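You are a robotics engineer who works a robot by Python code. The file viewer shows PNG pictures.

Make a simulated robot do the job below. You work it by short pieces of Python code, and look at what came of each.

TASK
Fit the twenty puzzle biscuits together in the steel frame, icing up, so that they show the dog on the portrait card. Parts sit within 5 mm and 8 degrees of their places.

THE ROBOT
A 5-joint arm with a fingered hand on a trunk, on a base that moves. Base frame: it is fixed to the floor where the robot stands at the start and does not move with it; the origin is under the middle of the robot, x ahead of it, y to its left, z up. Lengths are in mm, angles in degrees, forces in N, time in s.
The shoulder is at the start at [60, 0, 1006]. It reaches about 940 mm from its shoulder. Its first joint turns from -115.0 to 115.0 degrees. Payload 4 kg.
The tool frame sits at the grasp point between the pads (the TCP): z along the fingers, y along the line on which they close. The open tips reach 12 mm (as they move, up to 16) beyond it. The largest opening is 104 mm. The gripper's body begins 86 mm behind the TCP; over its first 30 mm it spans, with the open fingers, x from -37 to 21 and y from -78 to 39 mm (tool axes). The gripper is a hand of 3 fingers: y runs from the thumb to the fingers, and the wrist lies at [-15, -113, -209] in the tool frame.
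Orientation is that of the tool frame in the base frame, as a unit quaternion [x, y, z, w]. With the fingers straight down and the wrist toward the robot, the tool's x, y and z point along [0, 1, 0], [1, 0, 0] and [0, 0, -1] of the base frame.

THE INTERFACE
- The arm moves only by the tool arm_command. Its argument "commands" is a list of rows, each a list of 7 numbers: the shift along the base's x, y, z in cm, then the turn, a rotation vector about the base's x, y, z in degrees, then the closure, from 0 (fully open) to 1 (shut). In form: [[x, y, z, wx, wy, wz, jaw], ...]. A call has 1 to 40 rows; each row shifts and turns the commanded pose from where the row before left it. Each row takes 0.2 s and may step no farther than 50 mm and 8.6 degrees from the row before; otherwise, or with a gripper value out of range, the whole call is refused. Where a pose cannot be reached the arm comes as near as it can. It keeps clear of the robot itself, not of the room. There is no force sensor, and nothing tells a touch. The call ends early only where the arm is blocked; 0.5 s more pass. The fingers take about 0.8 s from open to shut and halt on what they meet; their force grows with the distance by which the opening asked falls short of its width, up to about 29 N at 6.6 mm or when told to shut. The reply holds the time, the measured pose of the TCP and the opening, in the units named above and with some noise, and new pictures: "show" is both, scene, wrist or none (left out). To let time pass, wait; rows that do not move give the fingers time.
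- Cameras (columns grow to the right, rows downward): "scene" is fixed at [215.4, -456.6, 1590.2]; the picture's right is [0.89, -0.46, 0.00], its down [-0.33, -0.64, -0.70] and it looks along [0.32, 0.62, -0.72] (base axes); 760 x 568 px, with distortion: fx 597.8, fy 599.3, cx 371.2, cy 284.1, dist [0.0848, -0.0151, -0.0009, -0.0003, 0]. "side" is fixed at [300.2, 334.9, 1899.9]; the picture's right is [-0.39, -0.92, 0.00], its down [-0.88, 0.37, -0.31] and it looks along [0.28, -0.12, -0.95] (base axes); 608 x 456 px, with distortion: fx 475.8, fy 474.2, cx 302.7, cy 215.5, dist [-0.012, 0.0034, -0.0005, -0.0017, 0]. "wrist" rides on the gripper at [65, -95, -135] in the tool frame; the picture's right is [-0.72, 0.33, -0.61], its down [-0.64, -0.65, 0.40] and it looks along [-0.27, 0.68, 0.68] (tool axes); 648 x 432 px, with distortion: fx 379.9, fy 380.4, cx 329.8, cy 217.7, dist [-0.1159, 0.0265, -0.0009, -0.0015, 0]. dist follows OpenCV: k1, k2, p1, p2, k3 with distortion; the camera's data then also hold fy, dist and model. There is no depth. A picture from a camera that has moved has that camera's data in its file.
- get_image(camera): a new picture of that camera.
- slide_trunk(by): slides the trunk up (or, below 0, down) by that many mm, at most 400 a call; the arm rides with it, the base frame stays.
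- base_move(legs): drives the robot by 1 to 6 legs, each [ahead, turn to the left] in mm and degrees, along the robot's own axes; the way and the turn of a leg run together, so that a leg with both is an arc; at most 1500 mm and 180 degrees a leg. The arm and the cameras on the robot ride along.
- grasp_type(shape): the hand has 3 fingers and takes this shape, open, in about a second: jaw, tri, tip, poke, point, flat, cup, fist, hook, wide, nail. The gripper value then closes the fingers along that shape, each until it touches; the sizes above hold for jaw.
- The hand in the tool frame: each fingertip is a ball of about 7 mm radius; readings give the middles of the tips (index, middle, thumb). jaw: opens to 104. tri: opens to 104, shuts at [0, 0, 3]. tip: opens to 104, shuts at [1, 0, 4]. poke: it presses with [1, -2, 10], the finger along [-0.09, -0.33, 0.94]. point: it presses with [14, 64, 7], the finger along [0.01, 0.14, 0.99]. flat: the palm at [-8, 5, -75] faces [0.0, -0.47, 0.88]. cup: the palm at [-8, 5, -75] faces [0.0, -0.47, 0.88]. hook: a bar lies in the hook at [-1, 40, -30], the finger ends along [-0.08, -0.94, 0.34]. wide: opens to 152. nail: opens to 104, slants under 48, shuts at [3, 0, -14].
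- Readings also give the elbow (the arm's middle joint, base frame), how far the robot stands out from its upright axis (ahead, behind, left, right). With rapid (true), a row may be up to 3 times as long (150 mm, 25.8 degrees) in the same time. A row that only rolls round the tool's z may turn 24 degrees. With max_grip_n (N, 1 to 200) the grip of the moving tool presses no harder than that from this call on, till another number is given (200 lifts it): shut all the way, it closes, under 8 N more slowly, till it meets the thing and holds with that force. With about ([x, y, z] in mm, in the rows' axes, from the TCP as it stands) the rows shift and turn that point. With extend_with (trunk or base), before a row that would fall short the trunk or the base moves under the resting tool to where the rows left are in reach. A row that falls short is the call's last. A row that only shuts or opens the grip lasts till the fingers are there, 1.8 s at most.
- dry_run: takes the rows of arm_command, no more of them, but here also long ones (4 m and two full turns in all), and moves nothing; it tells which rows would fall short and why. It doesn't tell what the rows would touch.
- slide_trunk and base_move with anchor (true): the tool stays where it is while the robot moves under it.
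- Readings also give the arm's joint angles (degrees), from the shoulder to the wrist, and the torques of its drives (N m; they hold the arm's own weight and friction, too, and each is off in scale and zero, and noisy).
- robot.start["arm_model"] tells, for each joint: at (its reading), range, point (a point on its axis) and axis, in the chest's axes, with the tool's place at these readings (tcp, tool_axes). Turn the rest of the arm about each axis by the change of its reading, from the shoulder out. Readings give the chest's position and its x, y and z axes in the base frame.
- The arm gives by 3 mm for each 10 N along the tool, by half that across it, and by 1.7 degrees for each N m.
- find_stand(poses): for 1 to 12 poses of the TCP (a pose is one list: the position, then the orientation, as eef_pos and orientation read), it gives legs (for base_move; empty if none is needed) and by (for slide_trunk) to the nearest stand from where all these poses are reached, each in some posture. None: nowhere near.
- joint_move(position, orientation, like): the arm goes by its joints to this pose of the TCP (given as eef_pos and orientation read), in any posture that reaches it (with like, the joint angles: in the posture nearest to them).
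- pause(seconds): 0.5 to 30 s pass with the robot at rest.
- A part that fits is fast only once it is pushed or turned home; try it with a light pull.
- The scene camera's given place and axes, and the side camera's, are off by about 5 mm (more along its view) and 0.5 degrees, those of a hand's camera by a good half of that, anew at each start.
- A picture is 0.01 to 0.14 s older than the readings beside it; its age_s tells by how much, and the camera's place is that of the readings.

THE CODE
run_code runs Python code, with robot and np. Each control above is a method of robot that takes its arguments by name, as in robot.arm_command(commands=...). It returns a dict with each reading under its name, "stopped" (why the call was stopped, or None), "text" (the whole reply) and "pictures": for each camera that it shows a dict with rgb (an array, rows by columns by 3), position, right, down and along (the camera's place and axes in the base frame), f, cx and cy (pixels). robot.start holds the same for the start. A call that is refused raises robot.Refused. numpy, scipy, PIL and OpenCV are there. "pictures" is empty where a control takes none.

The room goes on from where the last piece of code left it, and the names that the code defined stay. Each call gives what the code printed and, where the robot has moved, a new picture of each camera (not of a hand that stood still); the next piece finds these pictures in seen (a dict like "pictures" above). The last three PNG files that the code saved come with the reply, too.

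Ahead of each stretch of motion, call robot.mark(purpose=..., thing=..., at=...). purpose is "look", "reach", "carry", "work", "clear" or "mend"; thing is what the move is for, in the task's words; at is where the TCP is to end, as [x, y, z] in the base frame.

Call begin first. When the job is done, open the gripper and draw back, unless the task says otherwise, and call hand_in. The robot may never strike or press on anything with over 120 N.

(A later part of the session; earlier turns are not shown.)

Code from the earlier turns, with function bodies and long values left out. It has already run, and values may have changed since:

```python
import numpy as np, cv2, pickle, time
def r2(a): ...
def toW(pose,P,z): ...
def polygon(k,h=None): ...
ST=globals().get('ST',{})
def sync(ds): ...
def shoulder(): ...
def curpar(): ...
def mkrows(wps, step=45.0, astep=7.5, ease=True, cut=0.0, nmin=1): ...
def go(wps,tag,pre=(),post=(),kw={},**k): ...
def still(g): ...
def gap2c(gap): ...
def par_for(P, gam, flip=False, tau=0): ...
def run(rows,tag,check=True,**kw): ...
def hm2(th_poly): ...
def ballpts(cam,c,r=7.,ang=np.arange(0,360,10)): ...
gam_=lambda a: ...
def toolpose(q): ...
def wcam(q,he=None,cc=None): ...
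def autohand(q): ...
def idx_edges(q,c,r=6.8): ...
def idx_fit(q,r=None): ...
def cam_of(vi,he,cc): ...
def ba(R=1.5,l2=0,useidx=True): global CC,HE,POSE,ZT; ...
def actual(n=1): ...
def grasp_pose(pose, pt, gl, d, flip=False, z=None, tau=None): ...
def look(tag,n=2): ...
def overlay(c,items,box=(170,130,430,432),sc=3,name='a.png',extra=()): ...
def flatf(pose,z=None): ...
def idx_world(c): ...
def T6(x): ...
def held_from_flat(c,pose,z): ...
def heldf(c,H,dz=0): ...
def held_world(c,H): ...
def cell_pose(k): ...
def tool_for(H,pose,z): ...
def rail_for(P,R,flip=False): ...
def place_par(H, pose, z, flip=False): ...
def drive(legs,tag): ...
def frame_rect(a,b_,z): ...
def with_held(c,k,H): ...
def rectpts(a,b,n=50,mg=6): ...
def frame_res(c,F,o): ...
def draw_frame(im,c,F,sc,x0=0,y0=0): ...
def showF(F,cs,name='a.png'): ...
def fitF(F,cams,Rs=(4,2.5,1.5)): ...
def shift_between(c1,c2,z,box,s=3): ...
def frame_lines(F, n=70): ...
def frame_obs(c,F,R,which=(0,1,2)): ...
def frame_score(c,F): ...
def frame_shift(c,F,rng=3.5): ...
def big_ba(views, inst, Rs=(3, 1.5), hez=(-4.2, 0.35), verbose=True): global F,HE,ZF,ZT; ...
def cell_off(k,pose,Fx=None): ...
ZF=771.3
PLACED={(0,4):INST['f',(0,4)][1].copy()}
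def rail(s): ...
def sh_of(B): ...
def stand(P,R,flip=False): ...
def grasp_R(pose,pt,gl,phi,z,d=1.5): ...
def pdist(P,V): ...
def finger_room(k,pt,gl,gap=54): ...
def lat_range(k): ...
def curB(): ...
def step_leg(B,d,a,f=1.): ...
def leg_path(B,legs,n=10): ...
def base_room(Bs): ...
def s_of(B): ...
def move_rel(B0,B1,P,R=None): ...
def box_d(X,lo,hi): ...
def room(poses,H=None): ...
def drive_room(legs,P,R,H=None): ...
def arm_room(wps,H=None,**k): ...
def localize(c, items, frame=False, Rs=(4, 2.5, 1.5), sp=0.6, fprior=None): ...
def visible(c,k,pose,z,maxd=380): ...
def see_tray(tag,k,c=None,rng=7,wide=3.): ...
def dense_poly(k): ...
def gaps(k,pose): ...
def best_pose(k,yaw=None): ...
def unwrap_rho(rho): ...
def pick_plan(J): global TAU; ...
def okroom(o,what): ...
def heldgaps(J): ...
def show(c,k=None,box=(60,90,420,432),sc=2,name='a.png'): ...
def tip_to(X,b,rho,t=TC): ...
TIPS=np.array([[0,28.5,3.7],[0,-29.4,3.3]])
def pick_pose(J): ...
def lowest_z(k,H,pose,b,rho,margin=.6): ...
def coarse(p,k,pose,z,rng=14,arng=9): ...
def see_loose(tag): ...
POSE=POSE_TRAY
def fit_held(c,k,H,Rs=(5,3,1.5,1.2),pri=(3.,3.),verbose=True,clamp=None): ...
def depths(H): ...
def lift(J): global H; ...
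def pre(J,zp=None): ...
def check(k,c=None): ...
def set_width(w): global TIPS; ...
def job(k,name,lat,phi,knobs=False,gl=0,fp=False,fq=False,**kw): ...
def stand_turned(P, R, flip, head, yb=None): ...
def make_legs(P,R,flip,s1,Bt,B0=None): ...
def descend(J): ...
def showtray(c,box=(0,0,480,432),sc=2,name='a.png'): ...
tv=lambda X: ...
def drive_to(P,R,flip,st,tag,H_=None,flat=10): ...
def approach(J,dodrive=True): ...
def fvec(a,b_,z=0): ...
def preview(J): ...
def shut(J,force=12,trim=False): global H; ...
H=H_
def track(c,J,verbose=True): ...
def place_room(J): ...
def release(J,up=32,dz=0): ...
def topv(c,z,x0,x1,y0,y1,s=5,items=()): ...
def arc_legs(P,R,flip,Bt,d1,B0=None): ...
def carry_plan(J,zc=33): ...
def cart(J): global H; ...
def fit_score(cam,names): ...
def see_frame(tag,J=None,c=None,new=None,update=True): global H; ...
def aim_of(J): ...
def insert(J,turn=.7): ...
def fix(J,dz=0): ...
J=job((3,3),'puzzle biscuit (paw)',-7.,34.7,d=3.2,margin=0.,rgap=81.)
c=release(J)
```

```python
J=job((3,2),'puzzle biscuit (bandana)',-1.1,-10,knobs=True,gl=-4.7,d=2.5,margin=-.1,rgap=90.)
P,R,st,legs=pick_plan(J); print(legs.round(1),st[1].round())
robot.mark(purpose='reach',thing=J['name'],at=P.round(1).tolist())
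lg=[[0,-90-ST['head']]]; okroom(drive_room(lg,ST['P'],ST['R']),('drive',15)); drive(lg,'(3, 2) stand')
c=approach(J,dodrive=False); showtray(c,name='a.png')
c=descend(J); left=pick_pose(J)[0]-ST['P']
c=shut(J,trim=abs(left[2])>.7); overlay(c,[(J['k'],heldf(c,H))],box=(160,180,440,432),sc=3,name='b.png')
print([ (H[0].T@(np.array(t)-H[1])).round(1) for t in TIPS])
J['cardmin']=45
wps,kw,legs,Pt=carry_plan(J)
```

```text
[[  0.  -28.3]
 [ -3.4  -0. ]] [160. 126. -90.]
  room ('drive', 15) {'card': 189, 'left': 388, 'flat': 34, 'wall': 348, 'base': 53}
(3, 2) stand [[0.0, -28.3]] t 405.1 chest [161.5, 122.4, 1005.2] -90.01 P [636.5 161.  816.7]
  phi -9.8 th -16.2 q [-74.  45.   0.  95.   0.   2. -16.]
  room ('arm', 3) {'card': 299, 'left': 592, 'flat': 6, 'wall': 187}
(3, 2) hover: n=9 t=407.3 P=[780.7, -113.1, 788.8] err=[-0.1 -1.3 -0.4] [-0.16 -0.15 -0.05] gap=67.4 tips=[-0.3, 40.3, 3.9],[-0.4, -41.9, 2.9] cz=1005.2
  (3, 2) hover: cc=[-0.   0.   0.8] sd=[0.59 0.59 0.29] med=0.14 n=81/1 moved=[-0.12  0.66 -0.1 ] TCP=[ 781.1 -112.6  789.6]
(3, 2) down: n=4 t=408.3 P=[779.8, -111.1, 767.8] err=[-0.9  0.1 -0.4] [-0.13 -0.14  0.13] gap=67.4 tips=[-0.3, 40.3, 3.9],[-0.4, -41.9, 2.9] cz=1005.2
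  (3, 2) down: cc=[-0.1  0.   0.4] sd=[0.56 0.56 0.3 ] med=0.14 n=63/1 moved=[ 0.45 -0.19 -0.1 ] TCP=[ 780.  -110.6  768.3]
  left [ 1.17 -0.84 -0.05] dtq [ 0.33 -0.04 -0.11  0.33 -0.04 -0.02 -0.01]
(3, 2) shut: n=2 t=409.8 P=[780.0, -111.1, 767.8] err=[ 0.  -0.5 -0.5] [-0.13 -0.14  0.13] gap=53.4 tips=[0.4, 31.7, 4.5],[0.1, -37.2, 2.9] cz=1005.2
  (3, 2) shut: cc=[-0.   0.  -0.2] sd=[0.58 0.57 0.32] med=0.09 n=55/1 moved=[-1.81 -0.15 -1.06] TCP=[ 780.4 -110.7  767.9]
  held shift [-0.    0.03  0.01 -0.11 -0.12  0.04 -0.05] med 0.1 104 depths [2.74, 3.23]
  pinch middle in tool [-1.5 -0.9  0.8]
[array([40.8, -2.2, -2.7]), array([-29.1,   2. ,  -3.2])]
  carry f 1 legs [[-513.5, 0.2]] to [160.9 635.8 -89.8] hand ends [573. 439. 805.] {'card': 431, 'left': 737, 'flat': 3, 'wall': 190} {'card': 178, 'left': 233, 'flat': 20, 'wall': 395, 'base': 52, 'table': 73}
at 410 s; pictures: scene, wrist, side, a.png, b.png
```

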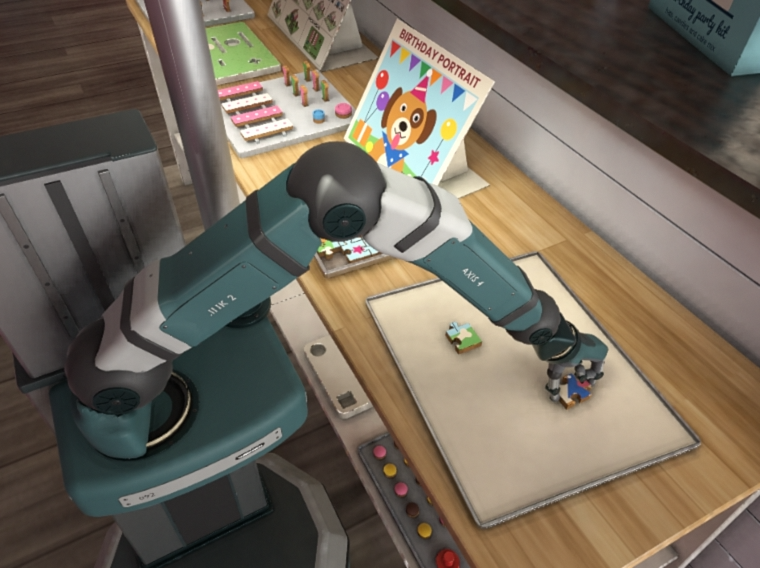

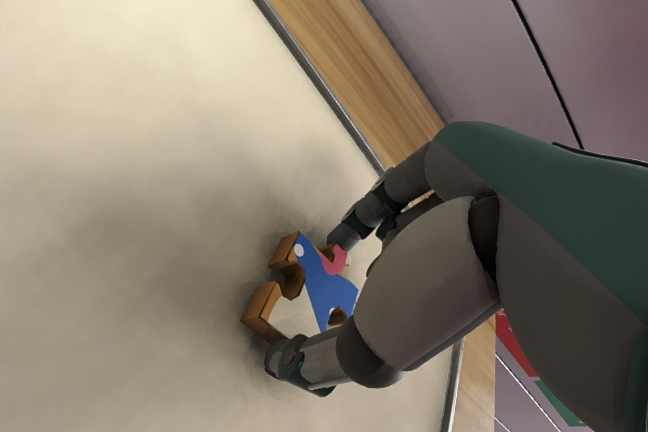

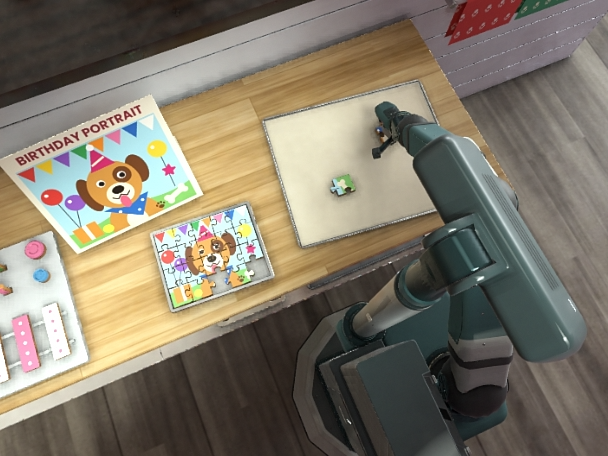

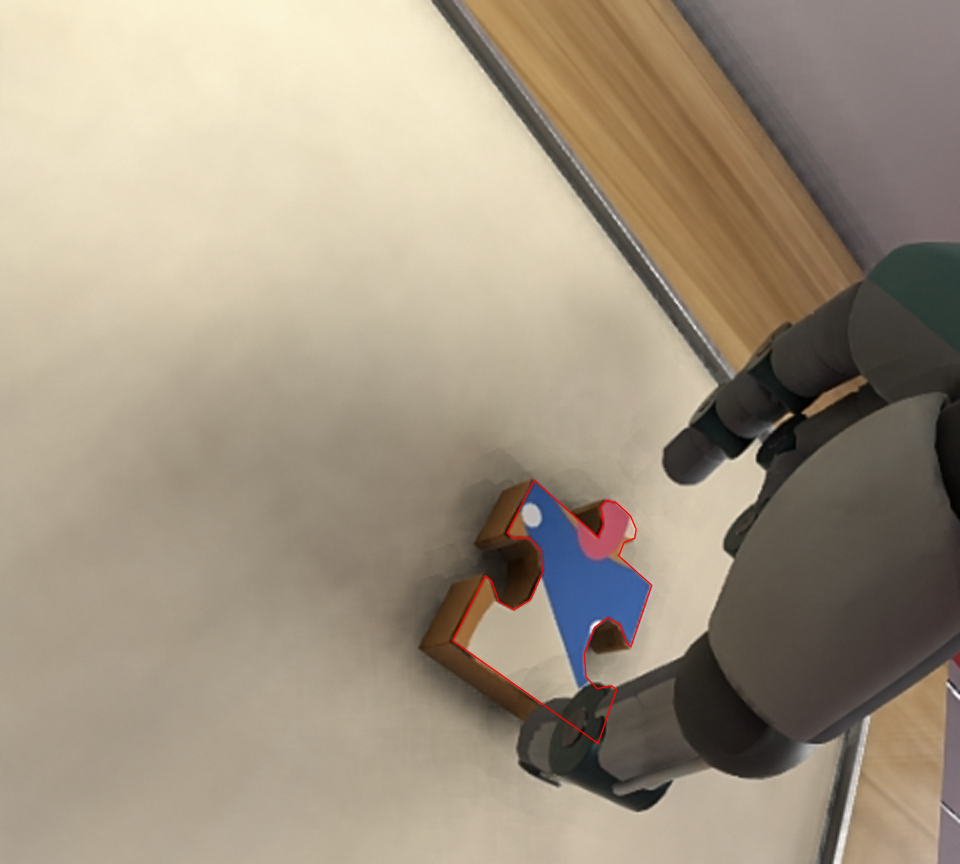

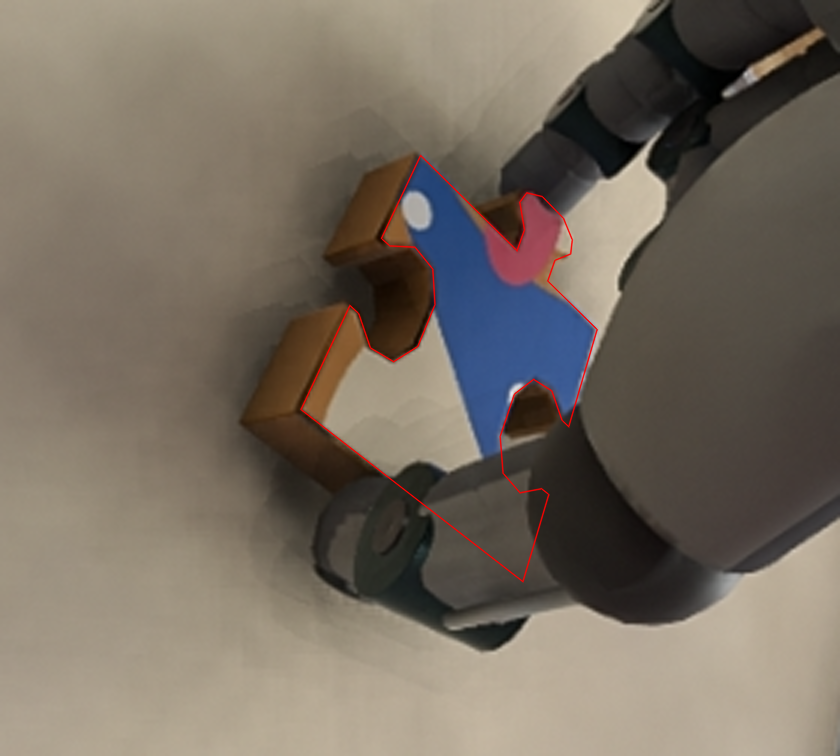

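```python
c=lift(J); c=cart(J); c=pre(J,zp=16.8); heldgaps(J); show(c,J['k'],box=(60,100,460,432),sc=3)
print(cell_off(J['k'],best_pose(J['k'])),gaps(J['k'],best_pose(J['k'])))
```

```text
carry f 1 legs [[-513.5, 0.2]] to [160.9 635.8 -89.8] hand ends [573. 439. 805.] {'card': 431, 'left': 737, 'flat': 3, 'wall': 190} {'card': 178, 'left': 233, 'flat': 20, 'wall': 395, 'base': 52, 'table': 73}
(3, 2) lift: n=7 t=411.7 P=[573.1, -75.6, 805.9] err=[ 0.  -0.2  1. ] [ 0.01 -0.09  0.08] gap=53.9 tips=[-0.3, 32.4, 4.4],[0.1, -37.2, 2.9] cz=1005.2
  held shift [ 0.16  0.22 -0.05  0.    0.69  0.59 -0.05] med 0.13 106 depths [2.19, 3.53]
  room ('drive', 10) {'card': 178, 'left': 231, 'flat': 19, 'wall': 395, 'base': 52}
(3, 2) over [[-515.9, 0.2]] t 414.6 chest [159.7, 636.4, 1006.4] -89.64 P [572.4 439.9 804.5]
  held shift [ 0.11  0.86 -0.32  0.08  0.12  0.06 -0.05] med 0.14 106 depths [2.33, 2.97]
  aim [-0.27 -0.74  0.4 ] zp 16.8 yaw/tilt left [-0.02  0.1  -0.36] q [-70.  20.   0. 138.   0. -18. -16.]
  room ('arm', -3) {'card': 173, 'left': 229, 'flat': 4, 'wall': 396}
(3, 2) pre: n=3 t=415.7 P=[573.8, 437.6, 789.6] err=[ 1.3 -0.2  0.5] [ 0.04 -0.13 -0.01] gap=53.2 tips=[-0.3, 32.4, 4.4],[0.2, -37.2, 2.8] cz=1004.7
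  held shift [ 0.22  0.59 -0.23 -0.06  0.21  0.45 -0.07] med 0.1 104 depths [2.36, 3.11]
  (3, 2) pre: start=[-0.6  0. ] cc=[-0.3 -0.1 -0.2] sd=[0.07 0.05 0.08] med=0.15 inl=812/1002 nf=325 np=12  held off=[-0.08 -1.71  0.77] z=16.7 tilt=[ 0.2 -0.4]
  gaps {(2, 2): 0.6, (3, 1): 0.8, (3, 3): 0.8, 'near': 1.1}
[-0.222 -0.802  0.374] {(2, 2): np.float64(1.147008182035911), (3, 1): np.float64(1.2371981317089724), (3, 3): np.float64(0.8398593135138444), 'near': np.float64(1.1029722479781725)}
at 416 s; pictures: scene, wrist, side, a.png
```

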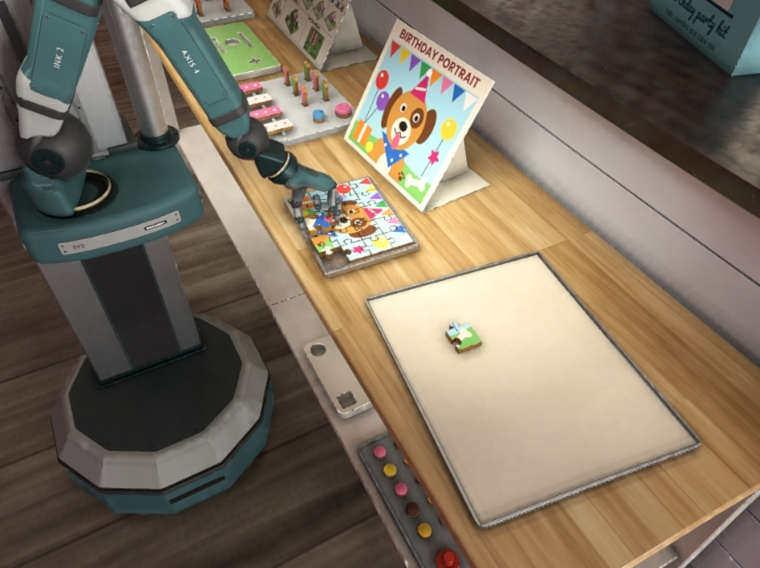

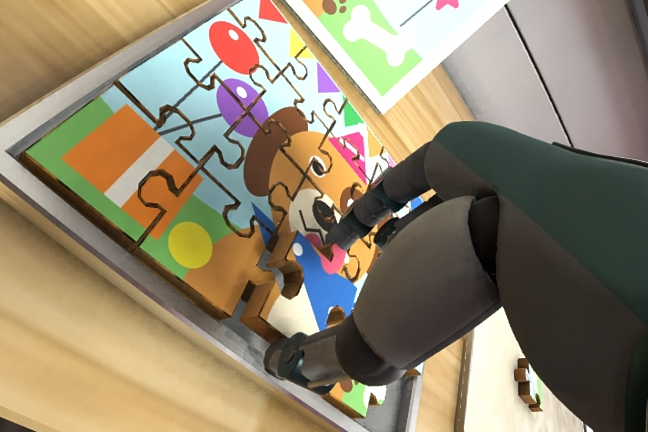

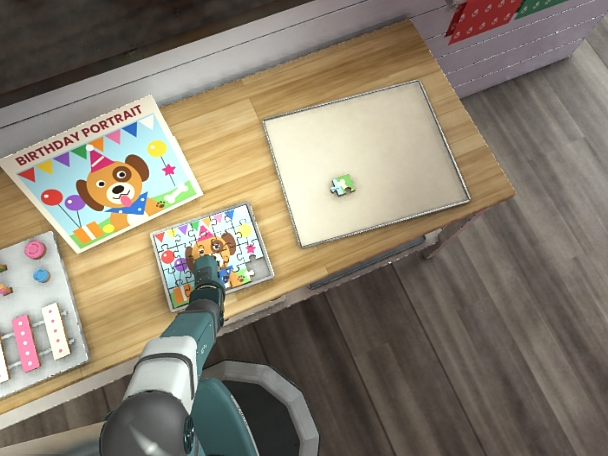

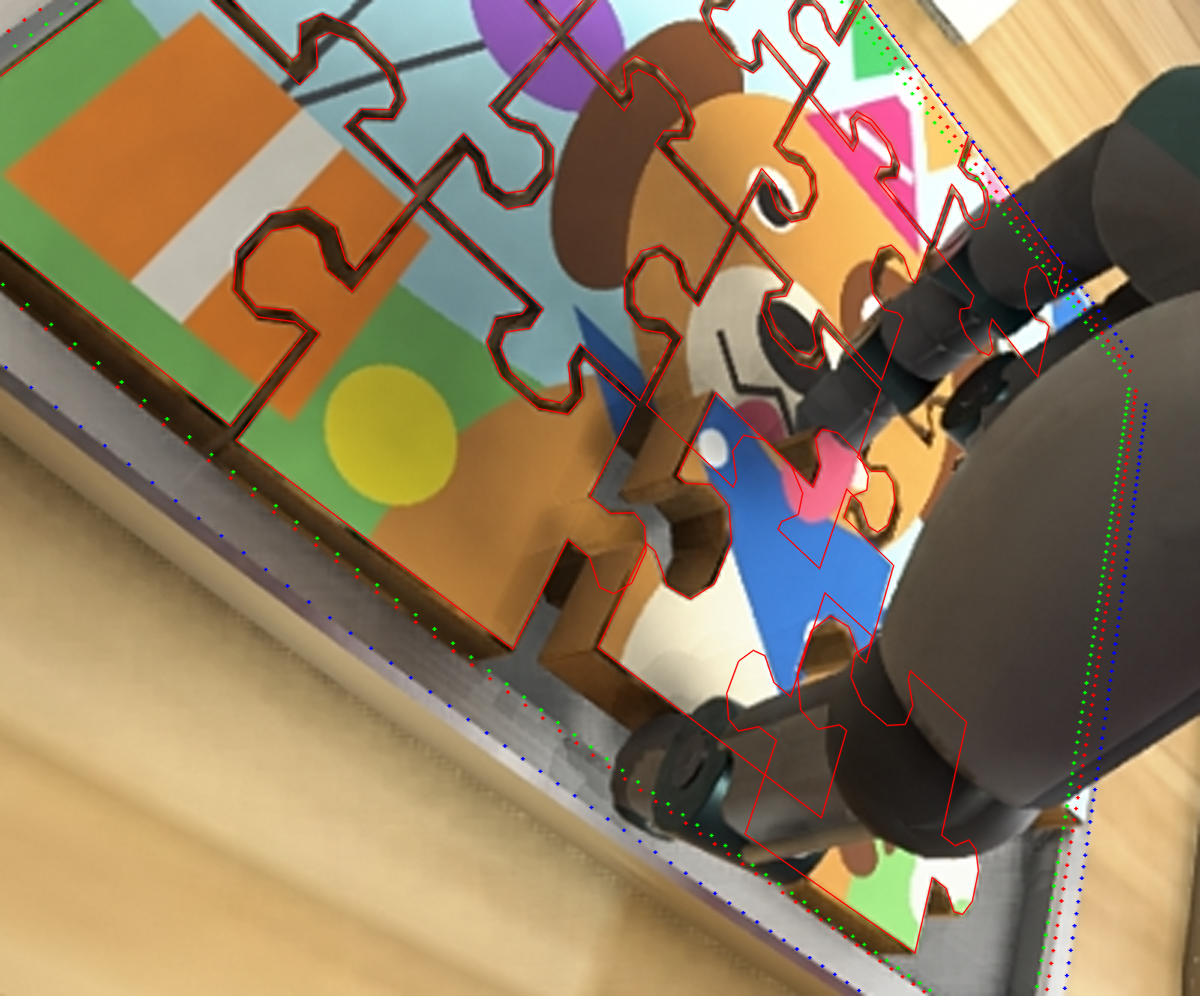

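```python
from scipy.optimize import minimize
def roomiest(k):
    p0=cell_pose(k);un=lambda x:p0+fvec(x[0],x[1])+[0,0,x[2]]
    def f(x):
        v=np.array([g_+(0 if isinstance(j,tuple) else .4) for j,g_ in gaps(k,un(x)).items()]);return np.log(np.exp(-v*8).sum())/8
    x0=cell_off(k,best_pose(k));x=minimize(f,x0,method='Nelder-Mead',options=dict(xatol=.03,fatol=.003,initial_simplex=x0+np.vstack([np.zeros(3),np.eye(3)*.4]))).x
    print('  roomiest',x.round(2),{j:round(float(v),2) for j,v in gaps(k,un(x)).items()});return tuple(x)
J['aim']=roomiest(J['k']);J['margin']=0.
Cw,e,g=insert(J,turn=.6); show(J['c'],J['k'],box=(180,180,420,432),sc=4)
```

```text
roomiest [-0.36 -0.89  0.53] {(2, 2): 1.08, (3, 1): 1.06, (3, 3): 0.98, 'near': 0.9}
  insert by [-0.23  0.85 -4.4 ] to top 12.3
(3, 2) in: n=1 t=416.3 P=[573.2, 436.9, 784.1] err=[ 0.8 -1.  -0.4] [ 0.04 -0.13 -0.14] gap=53.2 tips=[-0.3, 32.4, 4.4],[0.2, -37.2, 2.8] cz=1004.7
  held shift [ 0.18  0.59 -0.23  0.01  0.22  0.38 -0.07] med 0.09 102 depths [2.35, 3.11]
  (3, 2) in: start=[0.6 0.6] cc=[-0.1  0.6  0.9] sd=[0.07 0.05 0.07] med=0.14 inl=813/971 nf=322 np=12  held off=[-0.1  -0.5   0.78] z=12.7 tilt=[ 0.2 -0.3]
  dtq [ 0.07  0.63 -0.06  0.07  0.02 -0.04  0.03]
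  gaps {(2, 2): 1.7, (3, 1): 1.1, (3, 3): 0.5, 'near': 1.1}
at 416 s; pictures: scene, wrist, side, a.png
```

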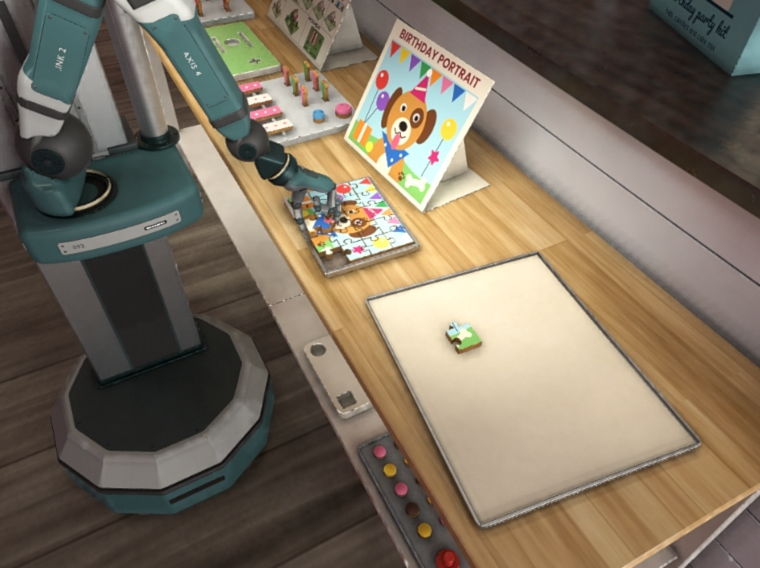

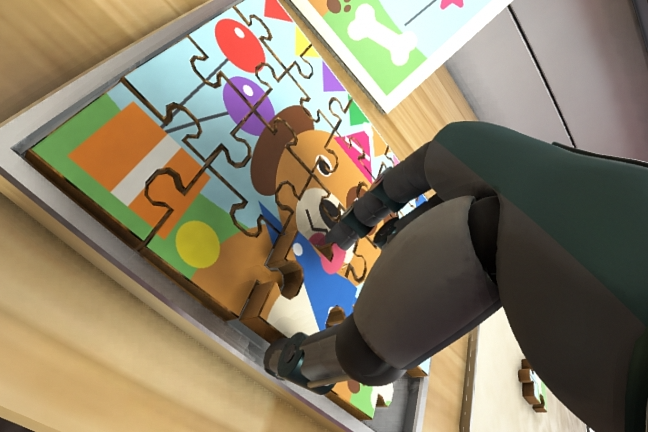

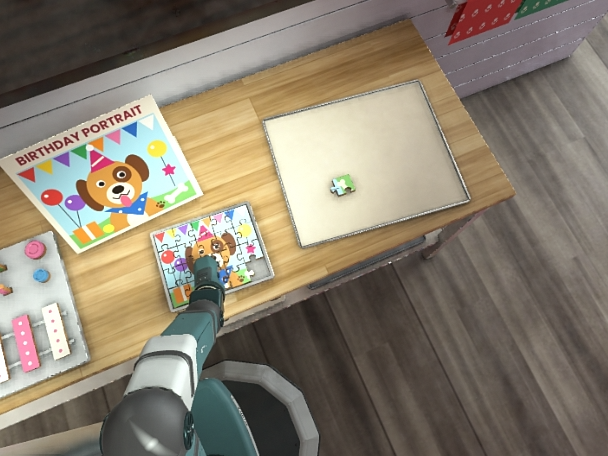

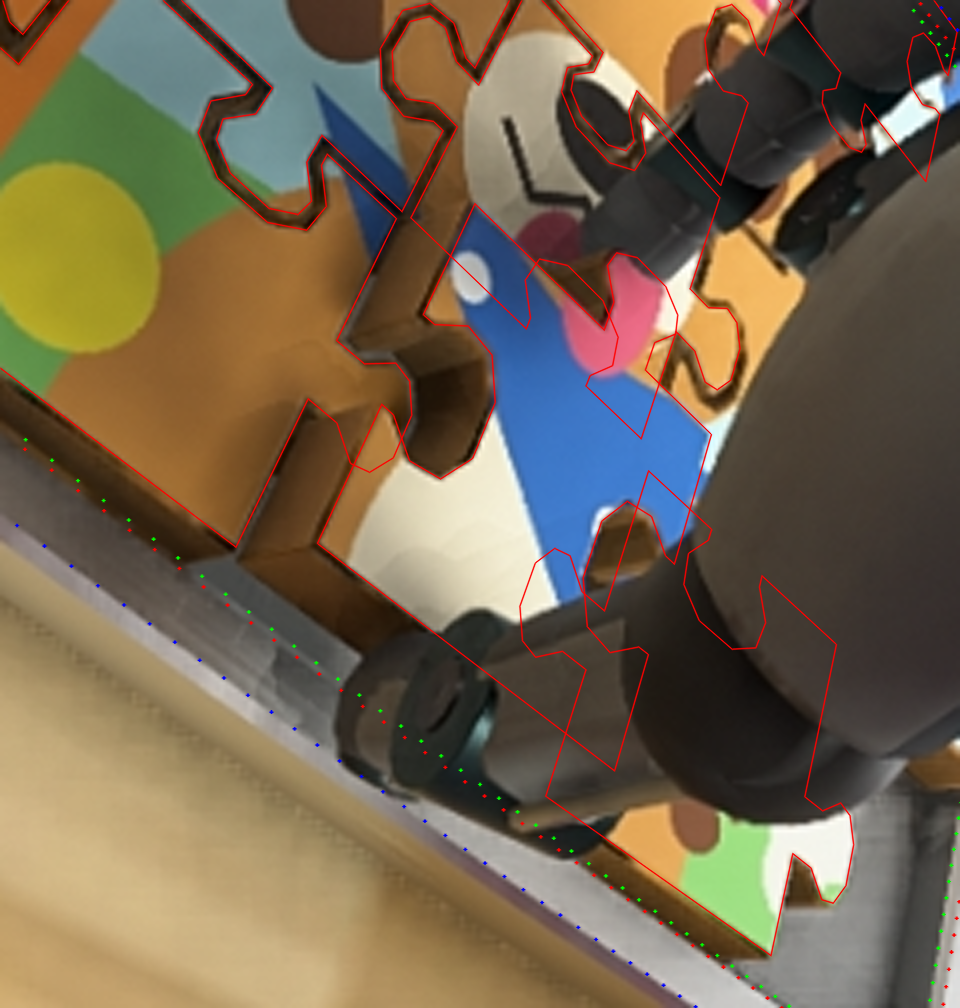

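```python
J['aim']=(-.33,-.8,.53)
Cw,e,g=fix(J,dz=-.6)
if min(v for j,v in g.items() if isinstance(j,tuple))>.55 and g['near']>.2 and np.abs(e[1:]).max()<1.2:
    c=release(J); show(c,None,box=(0,0,460,432),sc=3)
    print({k:cell_off(k,PLACED[k]).round(1).tolist() for k in sorted(PLACED)})
else: show(J['c'],J['k'],box=(180,180,420,432),sc=4)
```

```text
(3, 2) fix: n=1 t=416.8 P=[572.1, 437.4, 783.6] err=[-0.3 -0.6 -0.6] [ 0.05 -0.13 -0.2 ] gap=53.2 tips=[-0.3, 32.4, 4.4],[0.2, -37.2, 2.8] cz=1004.7
  held shift [ 0.19  0.6  -0.19  0.36  0.19  0.43 -0.07] med 0.1 103 depths [2.39, 3.14]
  (3, 2) fix: start=[0.6 0. ] cc=[0.5 0.2 0.4] sd=[0.07 0.05 0.07] med=0.13 inl=820/965 nf=322 np=12  held off=[-0.47 -1.01  0.8 ] z=12.2 tilt=[0.2 0. ]
  gaps {(2, 2): 1.2, (3, 1): 0.8, (3, 3): 1.1, 'near': 0.7}
(3, 2) up: n=4 t=418.9 P=[571.9, 438.0, 815.0] err=[-0.4  0.2 -1.4] [ 0.05 -0.13 -0.19] gap=92.5 tips=[0.1, 52.0, 3.5],[-0.1, -52.6, 3.4] cz=1004.7
  (3, 2) seated: start=[0.  0.6] cc=[ 0.1  0.5 -0. ] sd=[0.07 0.07 0.08] med=0.13 inl=1041/1273 nf=338 np=16 moved {(3, 1): [-0.2, -0.0, -0.5]}
  SEATED (3, 2) off [-0.19 -1.39  0.17] dz 0.1 tilt [0.1 0.1] med 0.1 gaps {(2, 2): 0.8, (3, 1): 1.3, (3, 3): 1.1, 'near': 1.2}
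{(0, 0): [0.9, -0.1, -0.3], (0, 1): [0.2, 0.5, 0.1], (0, 2): [0.2, 0.4, 0.1], (0, 3): [-0.4, 0.5, -0.5], (0, 4): [-1.4, 0.5, 0.0], (1, 0): [-0.0, 0.1, 0.4], (1, 1): [0.1, 0.5, 0.7], (1, 2): [0.7, 0.9, 0.0], (1, 3): [0.1, -0.0, -0.7], (1, 4): [-0.7, -0.1, 0.1], (2, 0): [-0.2, -0.3, -0.7], (2, 1): [-0.6, -0.3, 0.9], (2, 2): [0.1, -0.0, 0.5], (2, 3): [-0.6, 0.1, 0.5], (2, 4): [-0.9, 0.1, -0.2], (3, 0): [-0.4, -1.5, 1.2], (3, 1): [-0.5, -1.1, 1.2], (3, 2): [-0.2, -1.4, 0.2], (3, 3): [-0.5, -1.4, 0.9]}
at 419 s; pictures: scene, wrist, side, a.png
```

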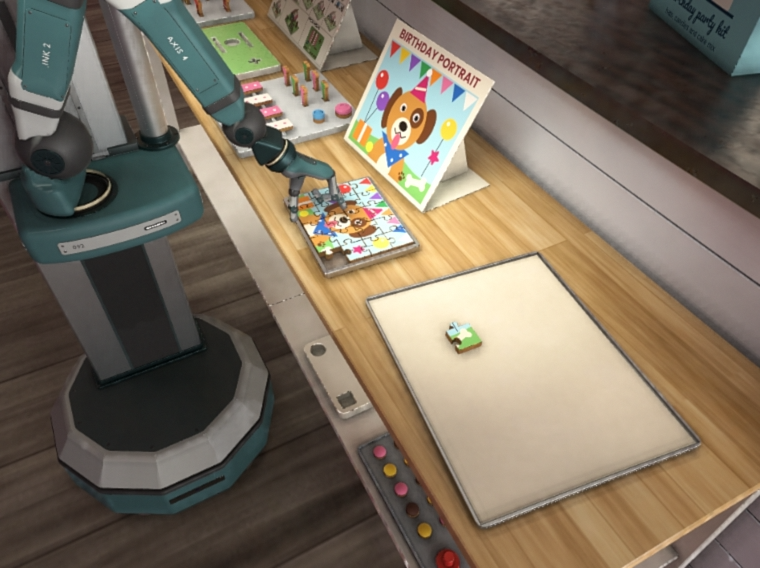

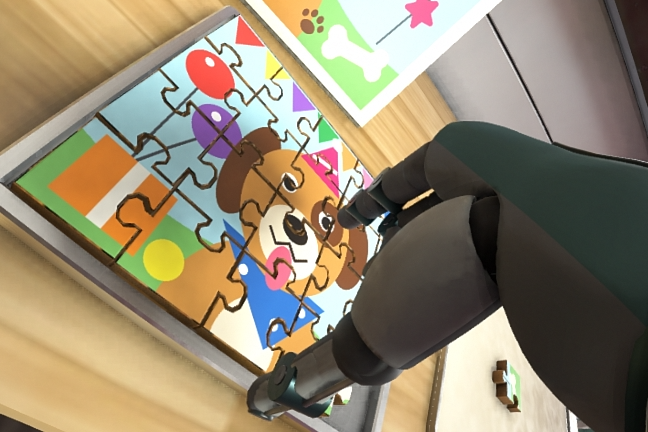

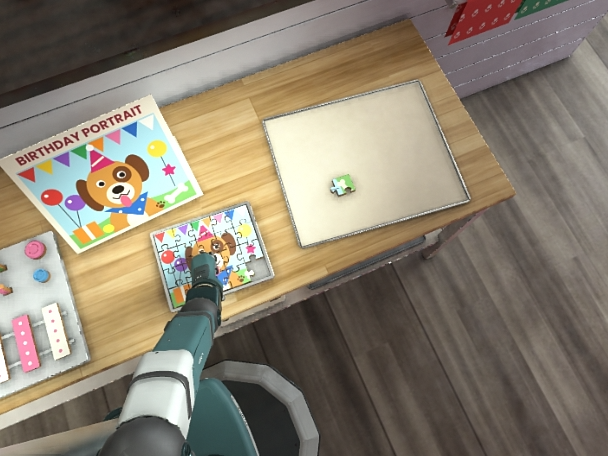

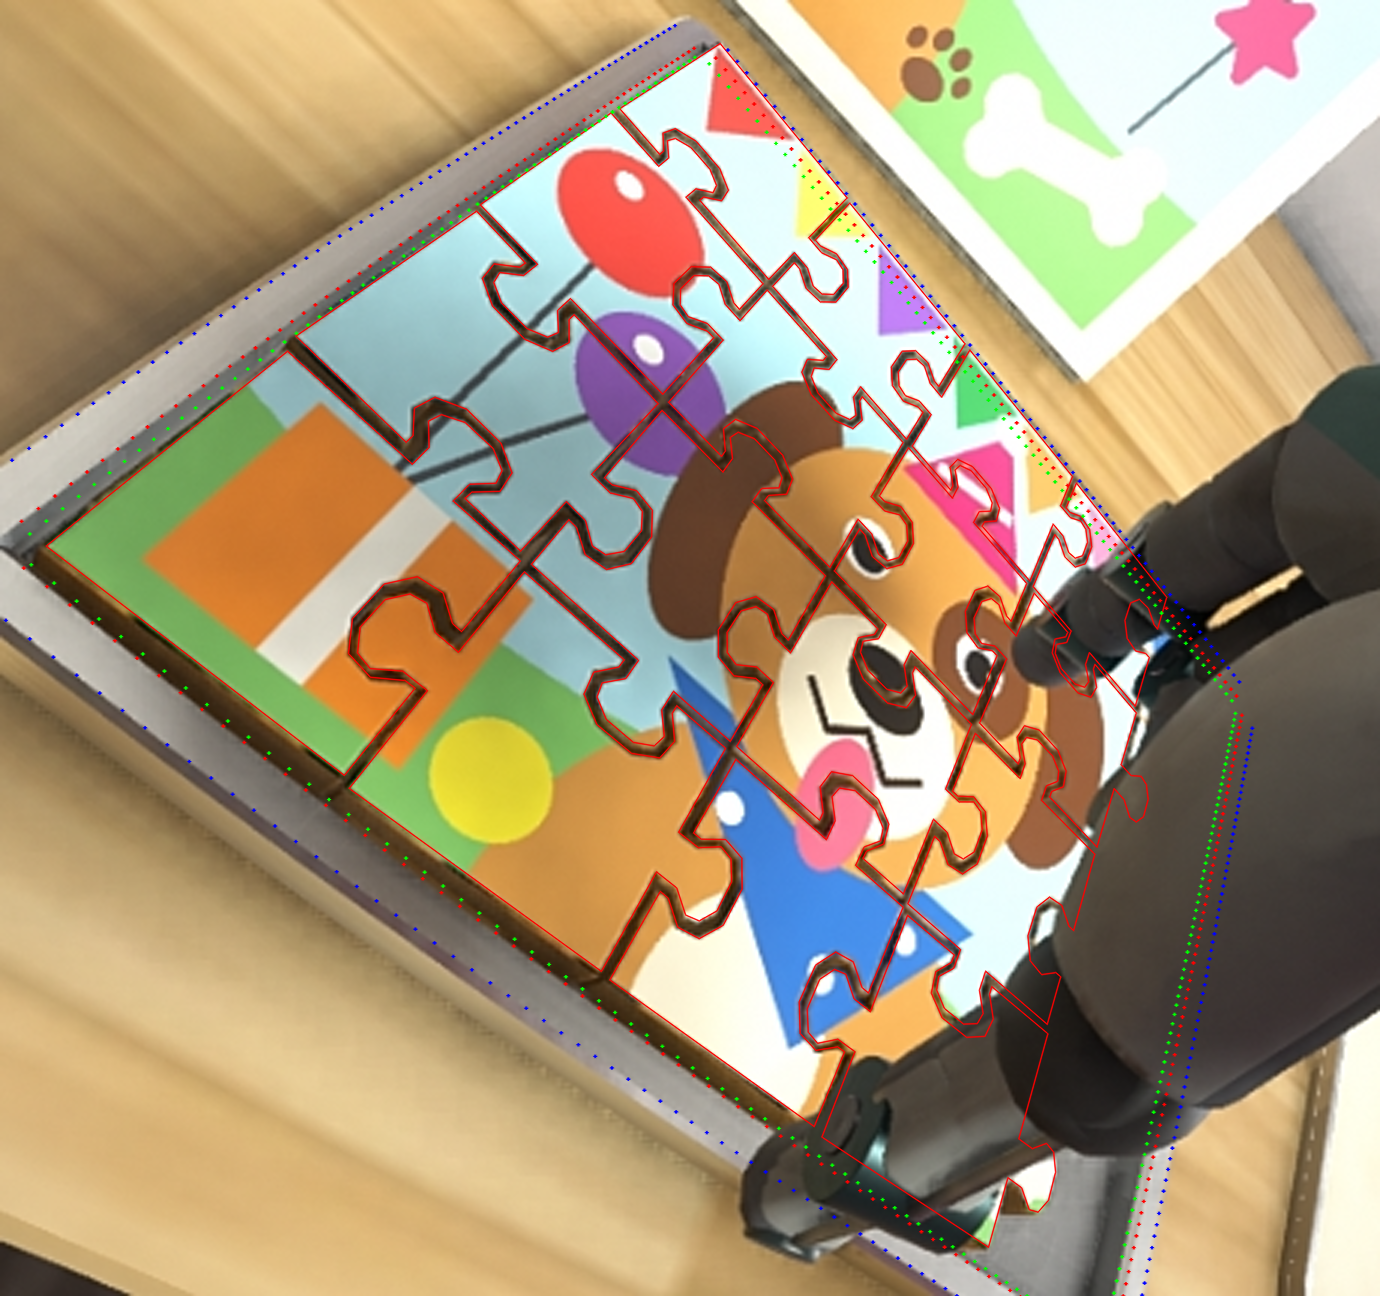

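```python
J=job((3,4),'puzzle biscuit (bone corner)',-1.0,-19,knobs=True,gl=4.5,d=2.5,margin=0.,rgap=90.)
preview(J)
c=approach(J); showtray(c,name='a.png')
```

```text
Traceback (most recent call last):
  File "code161", line 2, in <module>
    preview(J)
    ~~~~~~~^^^
ValueError: zero-size array to reduction operation minimum which has no identity
at 419 s; pictures: none, as the robot has not moved
```

```python
src='''
def finger_room(k,pt,gl,gap=54):
    d=r2(gl)[:,0];L=np.array([np.array(pt)+d*(gap/2+7),np.array(pt)-d*(gap/2+7)]);T=toW(POSE[k],L,0)[:,:2]
    o=np.min([np.full(2,200.)]+[pdist(T,toW(POSE[j],polygon(j),0)[:,:2]) for j in POSE if j!=k],0)-7
    return o.round(1),(pdist(L,polygon(k))-7).round(1)
'''
open('lib33.py','w').write(src);exec(src)
preview(J)
c=approach(J); showtray(c,name='a.png')
```

```text
(3, 4) room [193. 193.] [4.4 4.4] pick [ 338. -634.  -28.] [-97.  66.   0.  53.   0.  19. -29.] place [160. 570. -90.] [-68.  21.   0. 139.   0. -23. -29.] legs [[974.0, -0.0], [360.0, 62.0]] {'card': 184, 'left': 237, 'flat': 33, 'wall': 280, 'base': 52}
  room ('drive', 15) {'card': 184, 'left': 237, 'flat': 33, 'wall': 280, 'base': 52}
(3, 4) stand [[973.8, -0.4], [360.2, 61.6]] t 426.7 chest [332.1, -640.6, 1006.3] -29.36 P [ 708.6 -380.4  816. ]
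  phi -19.2 th 68.4 q [-98.  69.   0.  48.   0.  21. -29.]
  room ('arm', 3) {'card': 310, 'left': 654, 'flat': 6, 'wall': 284}
(3, 4) hover: n=12 t=429.6 P=[679.0, 64.5, 787.9] err=[-1.3 -0.2 -1.2] [-0.09  0.06 -0.11] gap=68.5 tips=[0.2, 40.8, 3.8],[-0.2, -42.5, 3.0] cz=1006.3
  (3, 4) hover: cc=[-0.  -0.   0.7] sd=[0.59 0.59 0.28] med=0.09 n=78/1 moved=[ 0.69  0.17 -0.07] TCP=[679.7  63.  789.4]
at 430 s; pictures: scene, wrist, side, a.png
```

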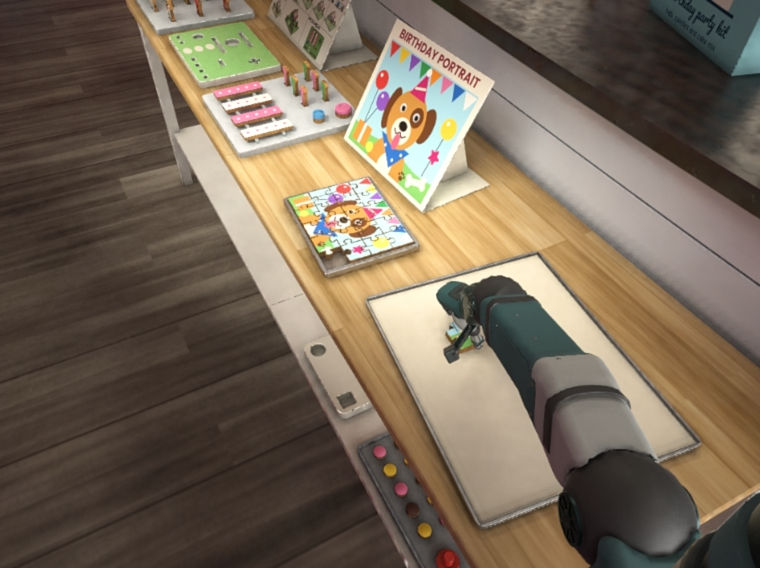

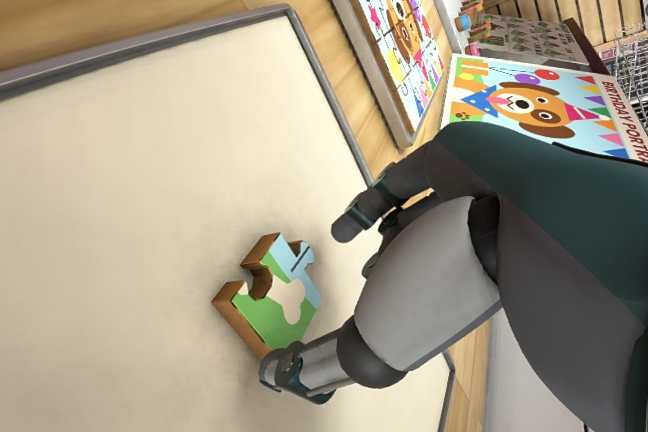

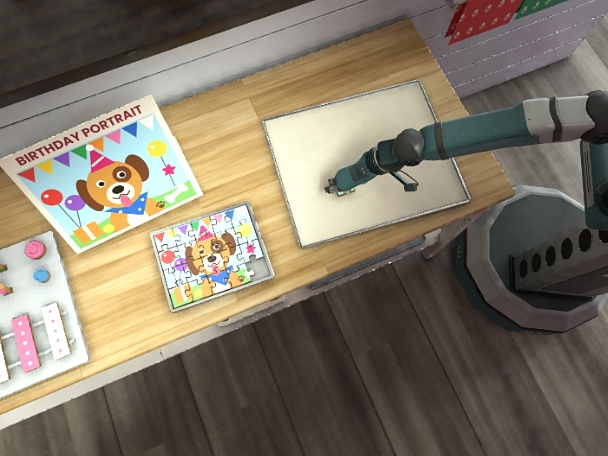

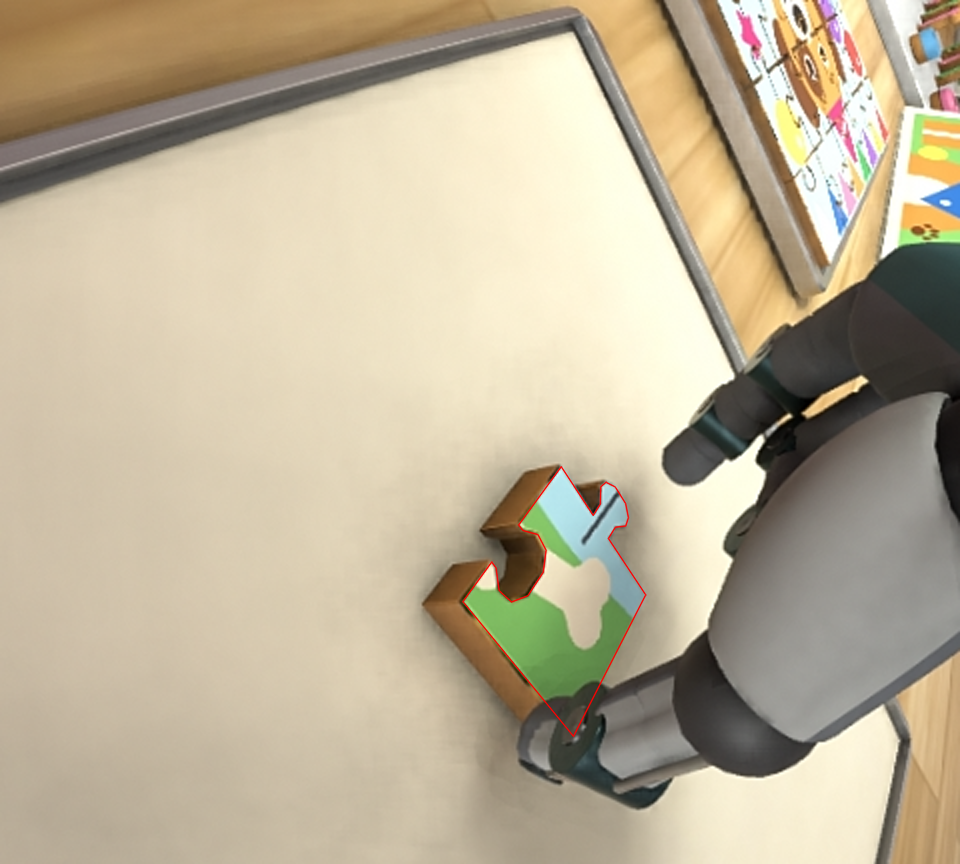

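```python
c=descend(J); left=pick_pose(J)[0]-ST['P']
c=shut(J,trim=abs(left[2])>.7); overlay(c,[(J['k'],heldf(c,H))],box=(160,180,440,432),sc=3,name='b.png')
print([ (H[0].T@(np.array(t)-H[1])).round(1) for t in TIPS])
J['cardmin']=50
for rp in(70,110):
  for arc in(-520,-600,-700):
    J['arc']=arc;J['rplus']=rp
    try: print(rp,arc);wps,kw,legs,Pt=carry_plan(J)
    except Exception as e_: print(repr(e_))
```

```text
(3, 4) down: n=4 t=430.8 P=[680.8, 66.2, 766.6] err=[-0.2  1.3 -1.5] [-0.09  0.04 -0.04] gap=68.5 tips=[0.2, 40.8, 3.8],[-0.2, -42.5, 3.0] cz=1006.3
  (3, 4) down: cc=[-0.1 -0.   0.4] sd=[0.56 0.56 0.3 ] med=0.11 n=59/1 moved=[0.32 0.19 0.09] TCP=[681.5  65.9 767.8]
  left [-0.18 -0.77  0.23] dtq [-0.53 -0.31 -0.07 -0.51  0.07 -0.04  0.  ]
(3, 4) shut: n=2 t=432.3 P=[680.9, 66.4, 766.7] err=[-0.6  0.5 -1.1] [ 0.02  0.04 -0.02] gap=53.7 tips=[0.7, 33.3, 4.3],[-0.6, -36.4, 3.8] cz=1006.3
  (3, 4) shut: cc=[-0.  -0.   0.1] sd=[0.58 0.58 0.35] med=0.09 n=50/1 moved=[0.35 1.09 1.35] TCP=[681.5  66.  767.7]
  held shift [-0.02  0.01 -0.   -0.15  0.03 -0.05 -0.05] med 0.08 99 depths [2.86, 3.32]
  pinch middle in tool [-0.9  0.3  0.6]
[array([39.5,  0.6, -2.9]), array([-30.4,  -3. ,  -3.3])]
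70 -520
  carry f 0 legs [[-520.0, -67.7], [-785.7, 7.1]] to [160.  580.9 -90. ] hand ends [669. 587. 805.] {'card': 311, 'left': 656, 'flat': 4, 'wall': 312} {'card': 84, 'left': 141, 'flat': 20, 'wall': 311, 'base': 54, 'table': 75}
70 -600
  carry f 0.2 legs [[-600.0, -71.2], [-716.2, 10.6]] to [160.  580.9 -90. ] hand ends [673. 531. 805.] {'card': 310, 'left': 655, 'flat': 2, 'wall': 311} {'card': 84, 'left': 180, 'flat': 20, 'wall': 304, 'base': 54, 'table': 61}
70 -700
  carry f 0.4 legs [[-700.0, -75.5], [-629.2, 14.8]] to [160.  580.9 -90. ] hand ends [671. 476. 805.] {'card': 311, 'left': 656, 'flat': 4, 'wall': 311} {'card': 89, 'left': 220, 'flat': 20, 'wall': 303, 'base': 54, 'table': 46}
110 -520
  carry f 0 legs [[-520.0, -67.7], [-785.7, 7.1]] to [160.  580.9 -90. ] hand ends [709. 592. 805.] {'card': 312, 'left': 656, 'flat': 4, 'wall': 312} {'card': 50, 'left': 136, 'flat': 20, 'wall': 272, 'base': 54, 'table': 75}
110 -600
  carry f 0 legs [[-600.0, -71.2], [-716.2, 10.6]] to [160.  580.9 -90. ] hand ends [709. 592. 805.] {'card': 312, 'left': 656, 'flat': 4, 'wall': 312} {'card': 50, 'left': 136, 'flat': 20, 'wall': 272, 'base': 54, 'table': 92}
110 -700
  carry f 0.4 legs [[-700.0, -75.5], [-629.2, 14.8]] to [160.  580.9 -90. ] hand ends [711. 472. 805.] {'card': 311, 'left': 656, 'flat': 4, 'wall': 298} {'card': 55, 'left': 223, 'flat': 20, 'wall': 263, 'base': 54, 'table': 47}
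at 432 s; pictures: scene, wrist, side, b.png
```

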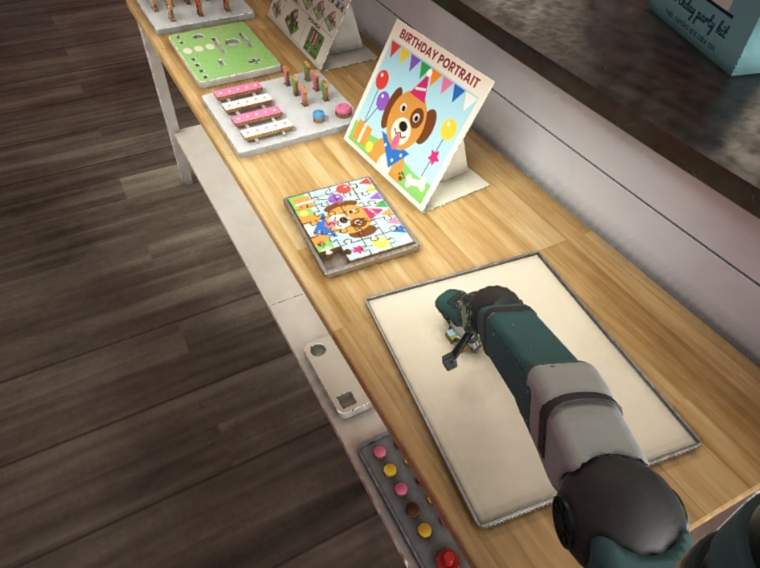

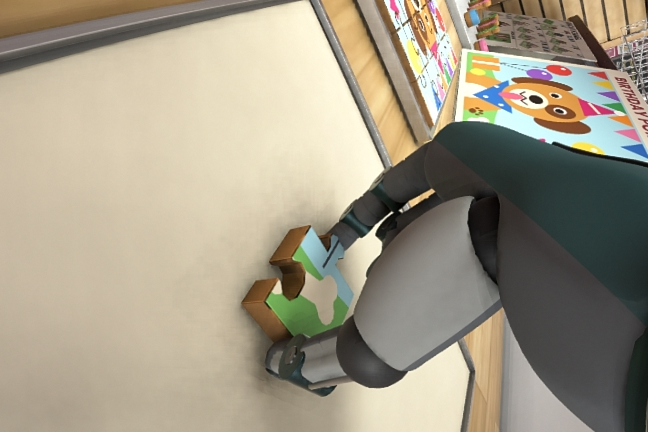

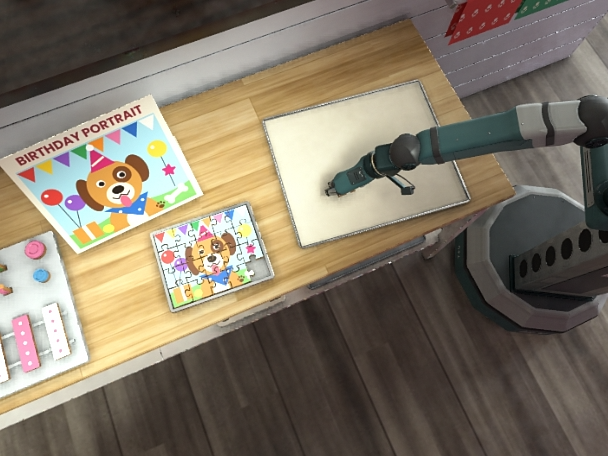

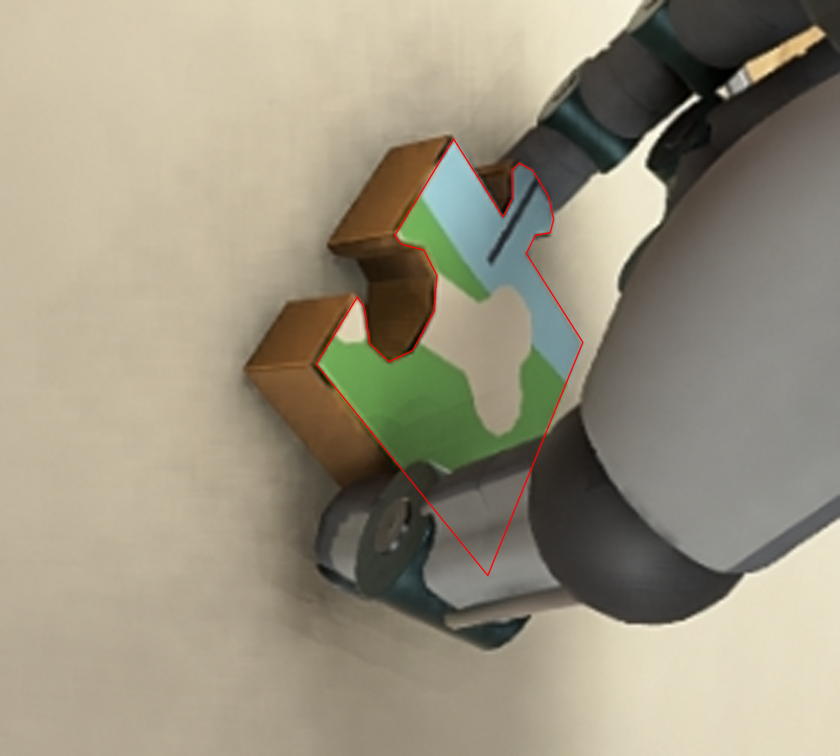

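```python
J['arc']=-700;J['rplus']=65
c=lift(J); c=cart(J)
tp=best_pose(J['k']);print(curB(),cell_off(J['k'],tp),place_par(H,tp,ZF+18,J['fq']))
c=pre(J,zp=17.2); heldgaps(J); show(c,J['k'],box=(60,100,460,432),sc=3)
J['aim']=roomiest(J['k'])
```

```text
carry f 0.4 legs [[-700.0, -75.5], [-629.2, 14.8]] to [160.  580.9 -90. ] hand ends [666. 476. 805.] {'card': 311, 'left': 656, 'flat': 4, 'wall': 311} {'card': 93, 'left': 219, 'flat': 20, 'wall': 308, 'base': 54, 'table': 42}
(3, 4) lift: n=9 t=434.7 P=[670.7, -250.4, 803.8] err=[-0.8  0.1 -0.9] [-0.09  0.22 -0.03] gap=52.8 tips=[-1.5, 32.6, 3.9],[1.5, -36.1, 2.1] cz=1006.3
  held shift [-0.25 -0.1   0.03  0.36 -1.12 -1.57 -0.07] med 0.09 90 depths [3.68, 2.74]
  room ('drive', 10) {'card': 94, 'left': 224, 'flat': 19, 'wall': 309, 'base': 54}
(3, 4) turn [[-700.0, -75.5]] t 439.0 chest [74.9, -36.6, 1006.0] -104.69 P [ 538.7 -266.3  803.2]
  room ('drive', 10) {'card': 95, 'left': 229, 'flat': 18, 'wall': 310, 'base': 55}
(3, 4) over [[-620.4, 13.9]] t 442.5 chest [159.6, 577.6, 1006.4] -91.15 P [663.7 463.5 803.9]
  held shift [-0.13  0.12  0.08 -0.06 -0.25 -0.33 -0.06] med 0.09 98 depths [3.11, 3.27]
[159.6   577.6   -91.146] [-0.408 -0.651  0.326] (array([565.725, 342.485, 789.577]), np.float64(41.540581547933), np.float64(-29.515841355164724), array([-0.009,  0.063, -0.176]))
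  aim [-0.41 -0.65  0.33] zp 17.2 yaw/tilt left [-0.01  0.06 -0.18] q [-68.  21.   0. 138.   0. -21. -30.]
  room ('arm', -3) {'card': 106, 'left': 238, 'flat': 4, 'wall': 320}
(3, 4) pre: n=6 t=444.2 P=[565.2, 342.4, 787.3] err=[-0.5 -0.1 -1.5] [-0.06 -0.08 -0.1 ] gap=53.0 tips=[0.0, 33.4, 4.2],[-0.4, -36.0, 3.1] cz=1006.4
  held shift [-0.11  0.09  0.09  0.06 -0.28 -0.19 -0.06] med 0.08 94 depths [3.15, 3.27]
  (3, 4) pre: start=[-0.6  1.2] cc=[-0.5  1.   0. ] sd=[0.1  0.1  0.11] med=0.18 inl=761/977 nf=114 np=12  held off=[-0.95 -0.21  0.33] z=16.6 tilt=[ 0.  -0.1]
  gaps {(2, 4): 1.7, (3, 3): 0.5, 'near': 0.4, 'right': 1.1}
  roomiest [-0.35 -0.69  0.35] {(2, 4): 1.4, (3, 3): 1.04, 'near': 0.98, 'right': 0.64}
at 444 s; pictures: scene, wrist, side, a.png
```

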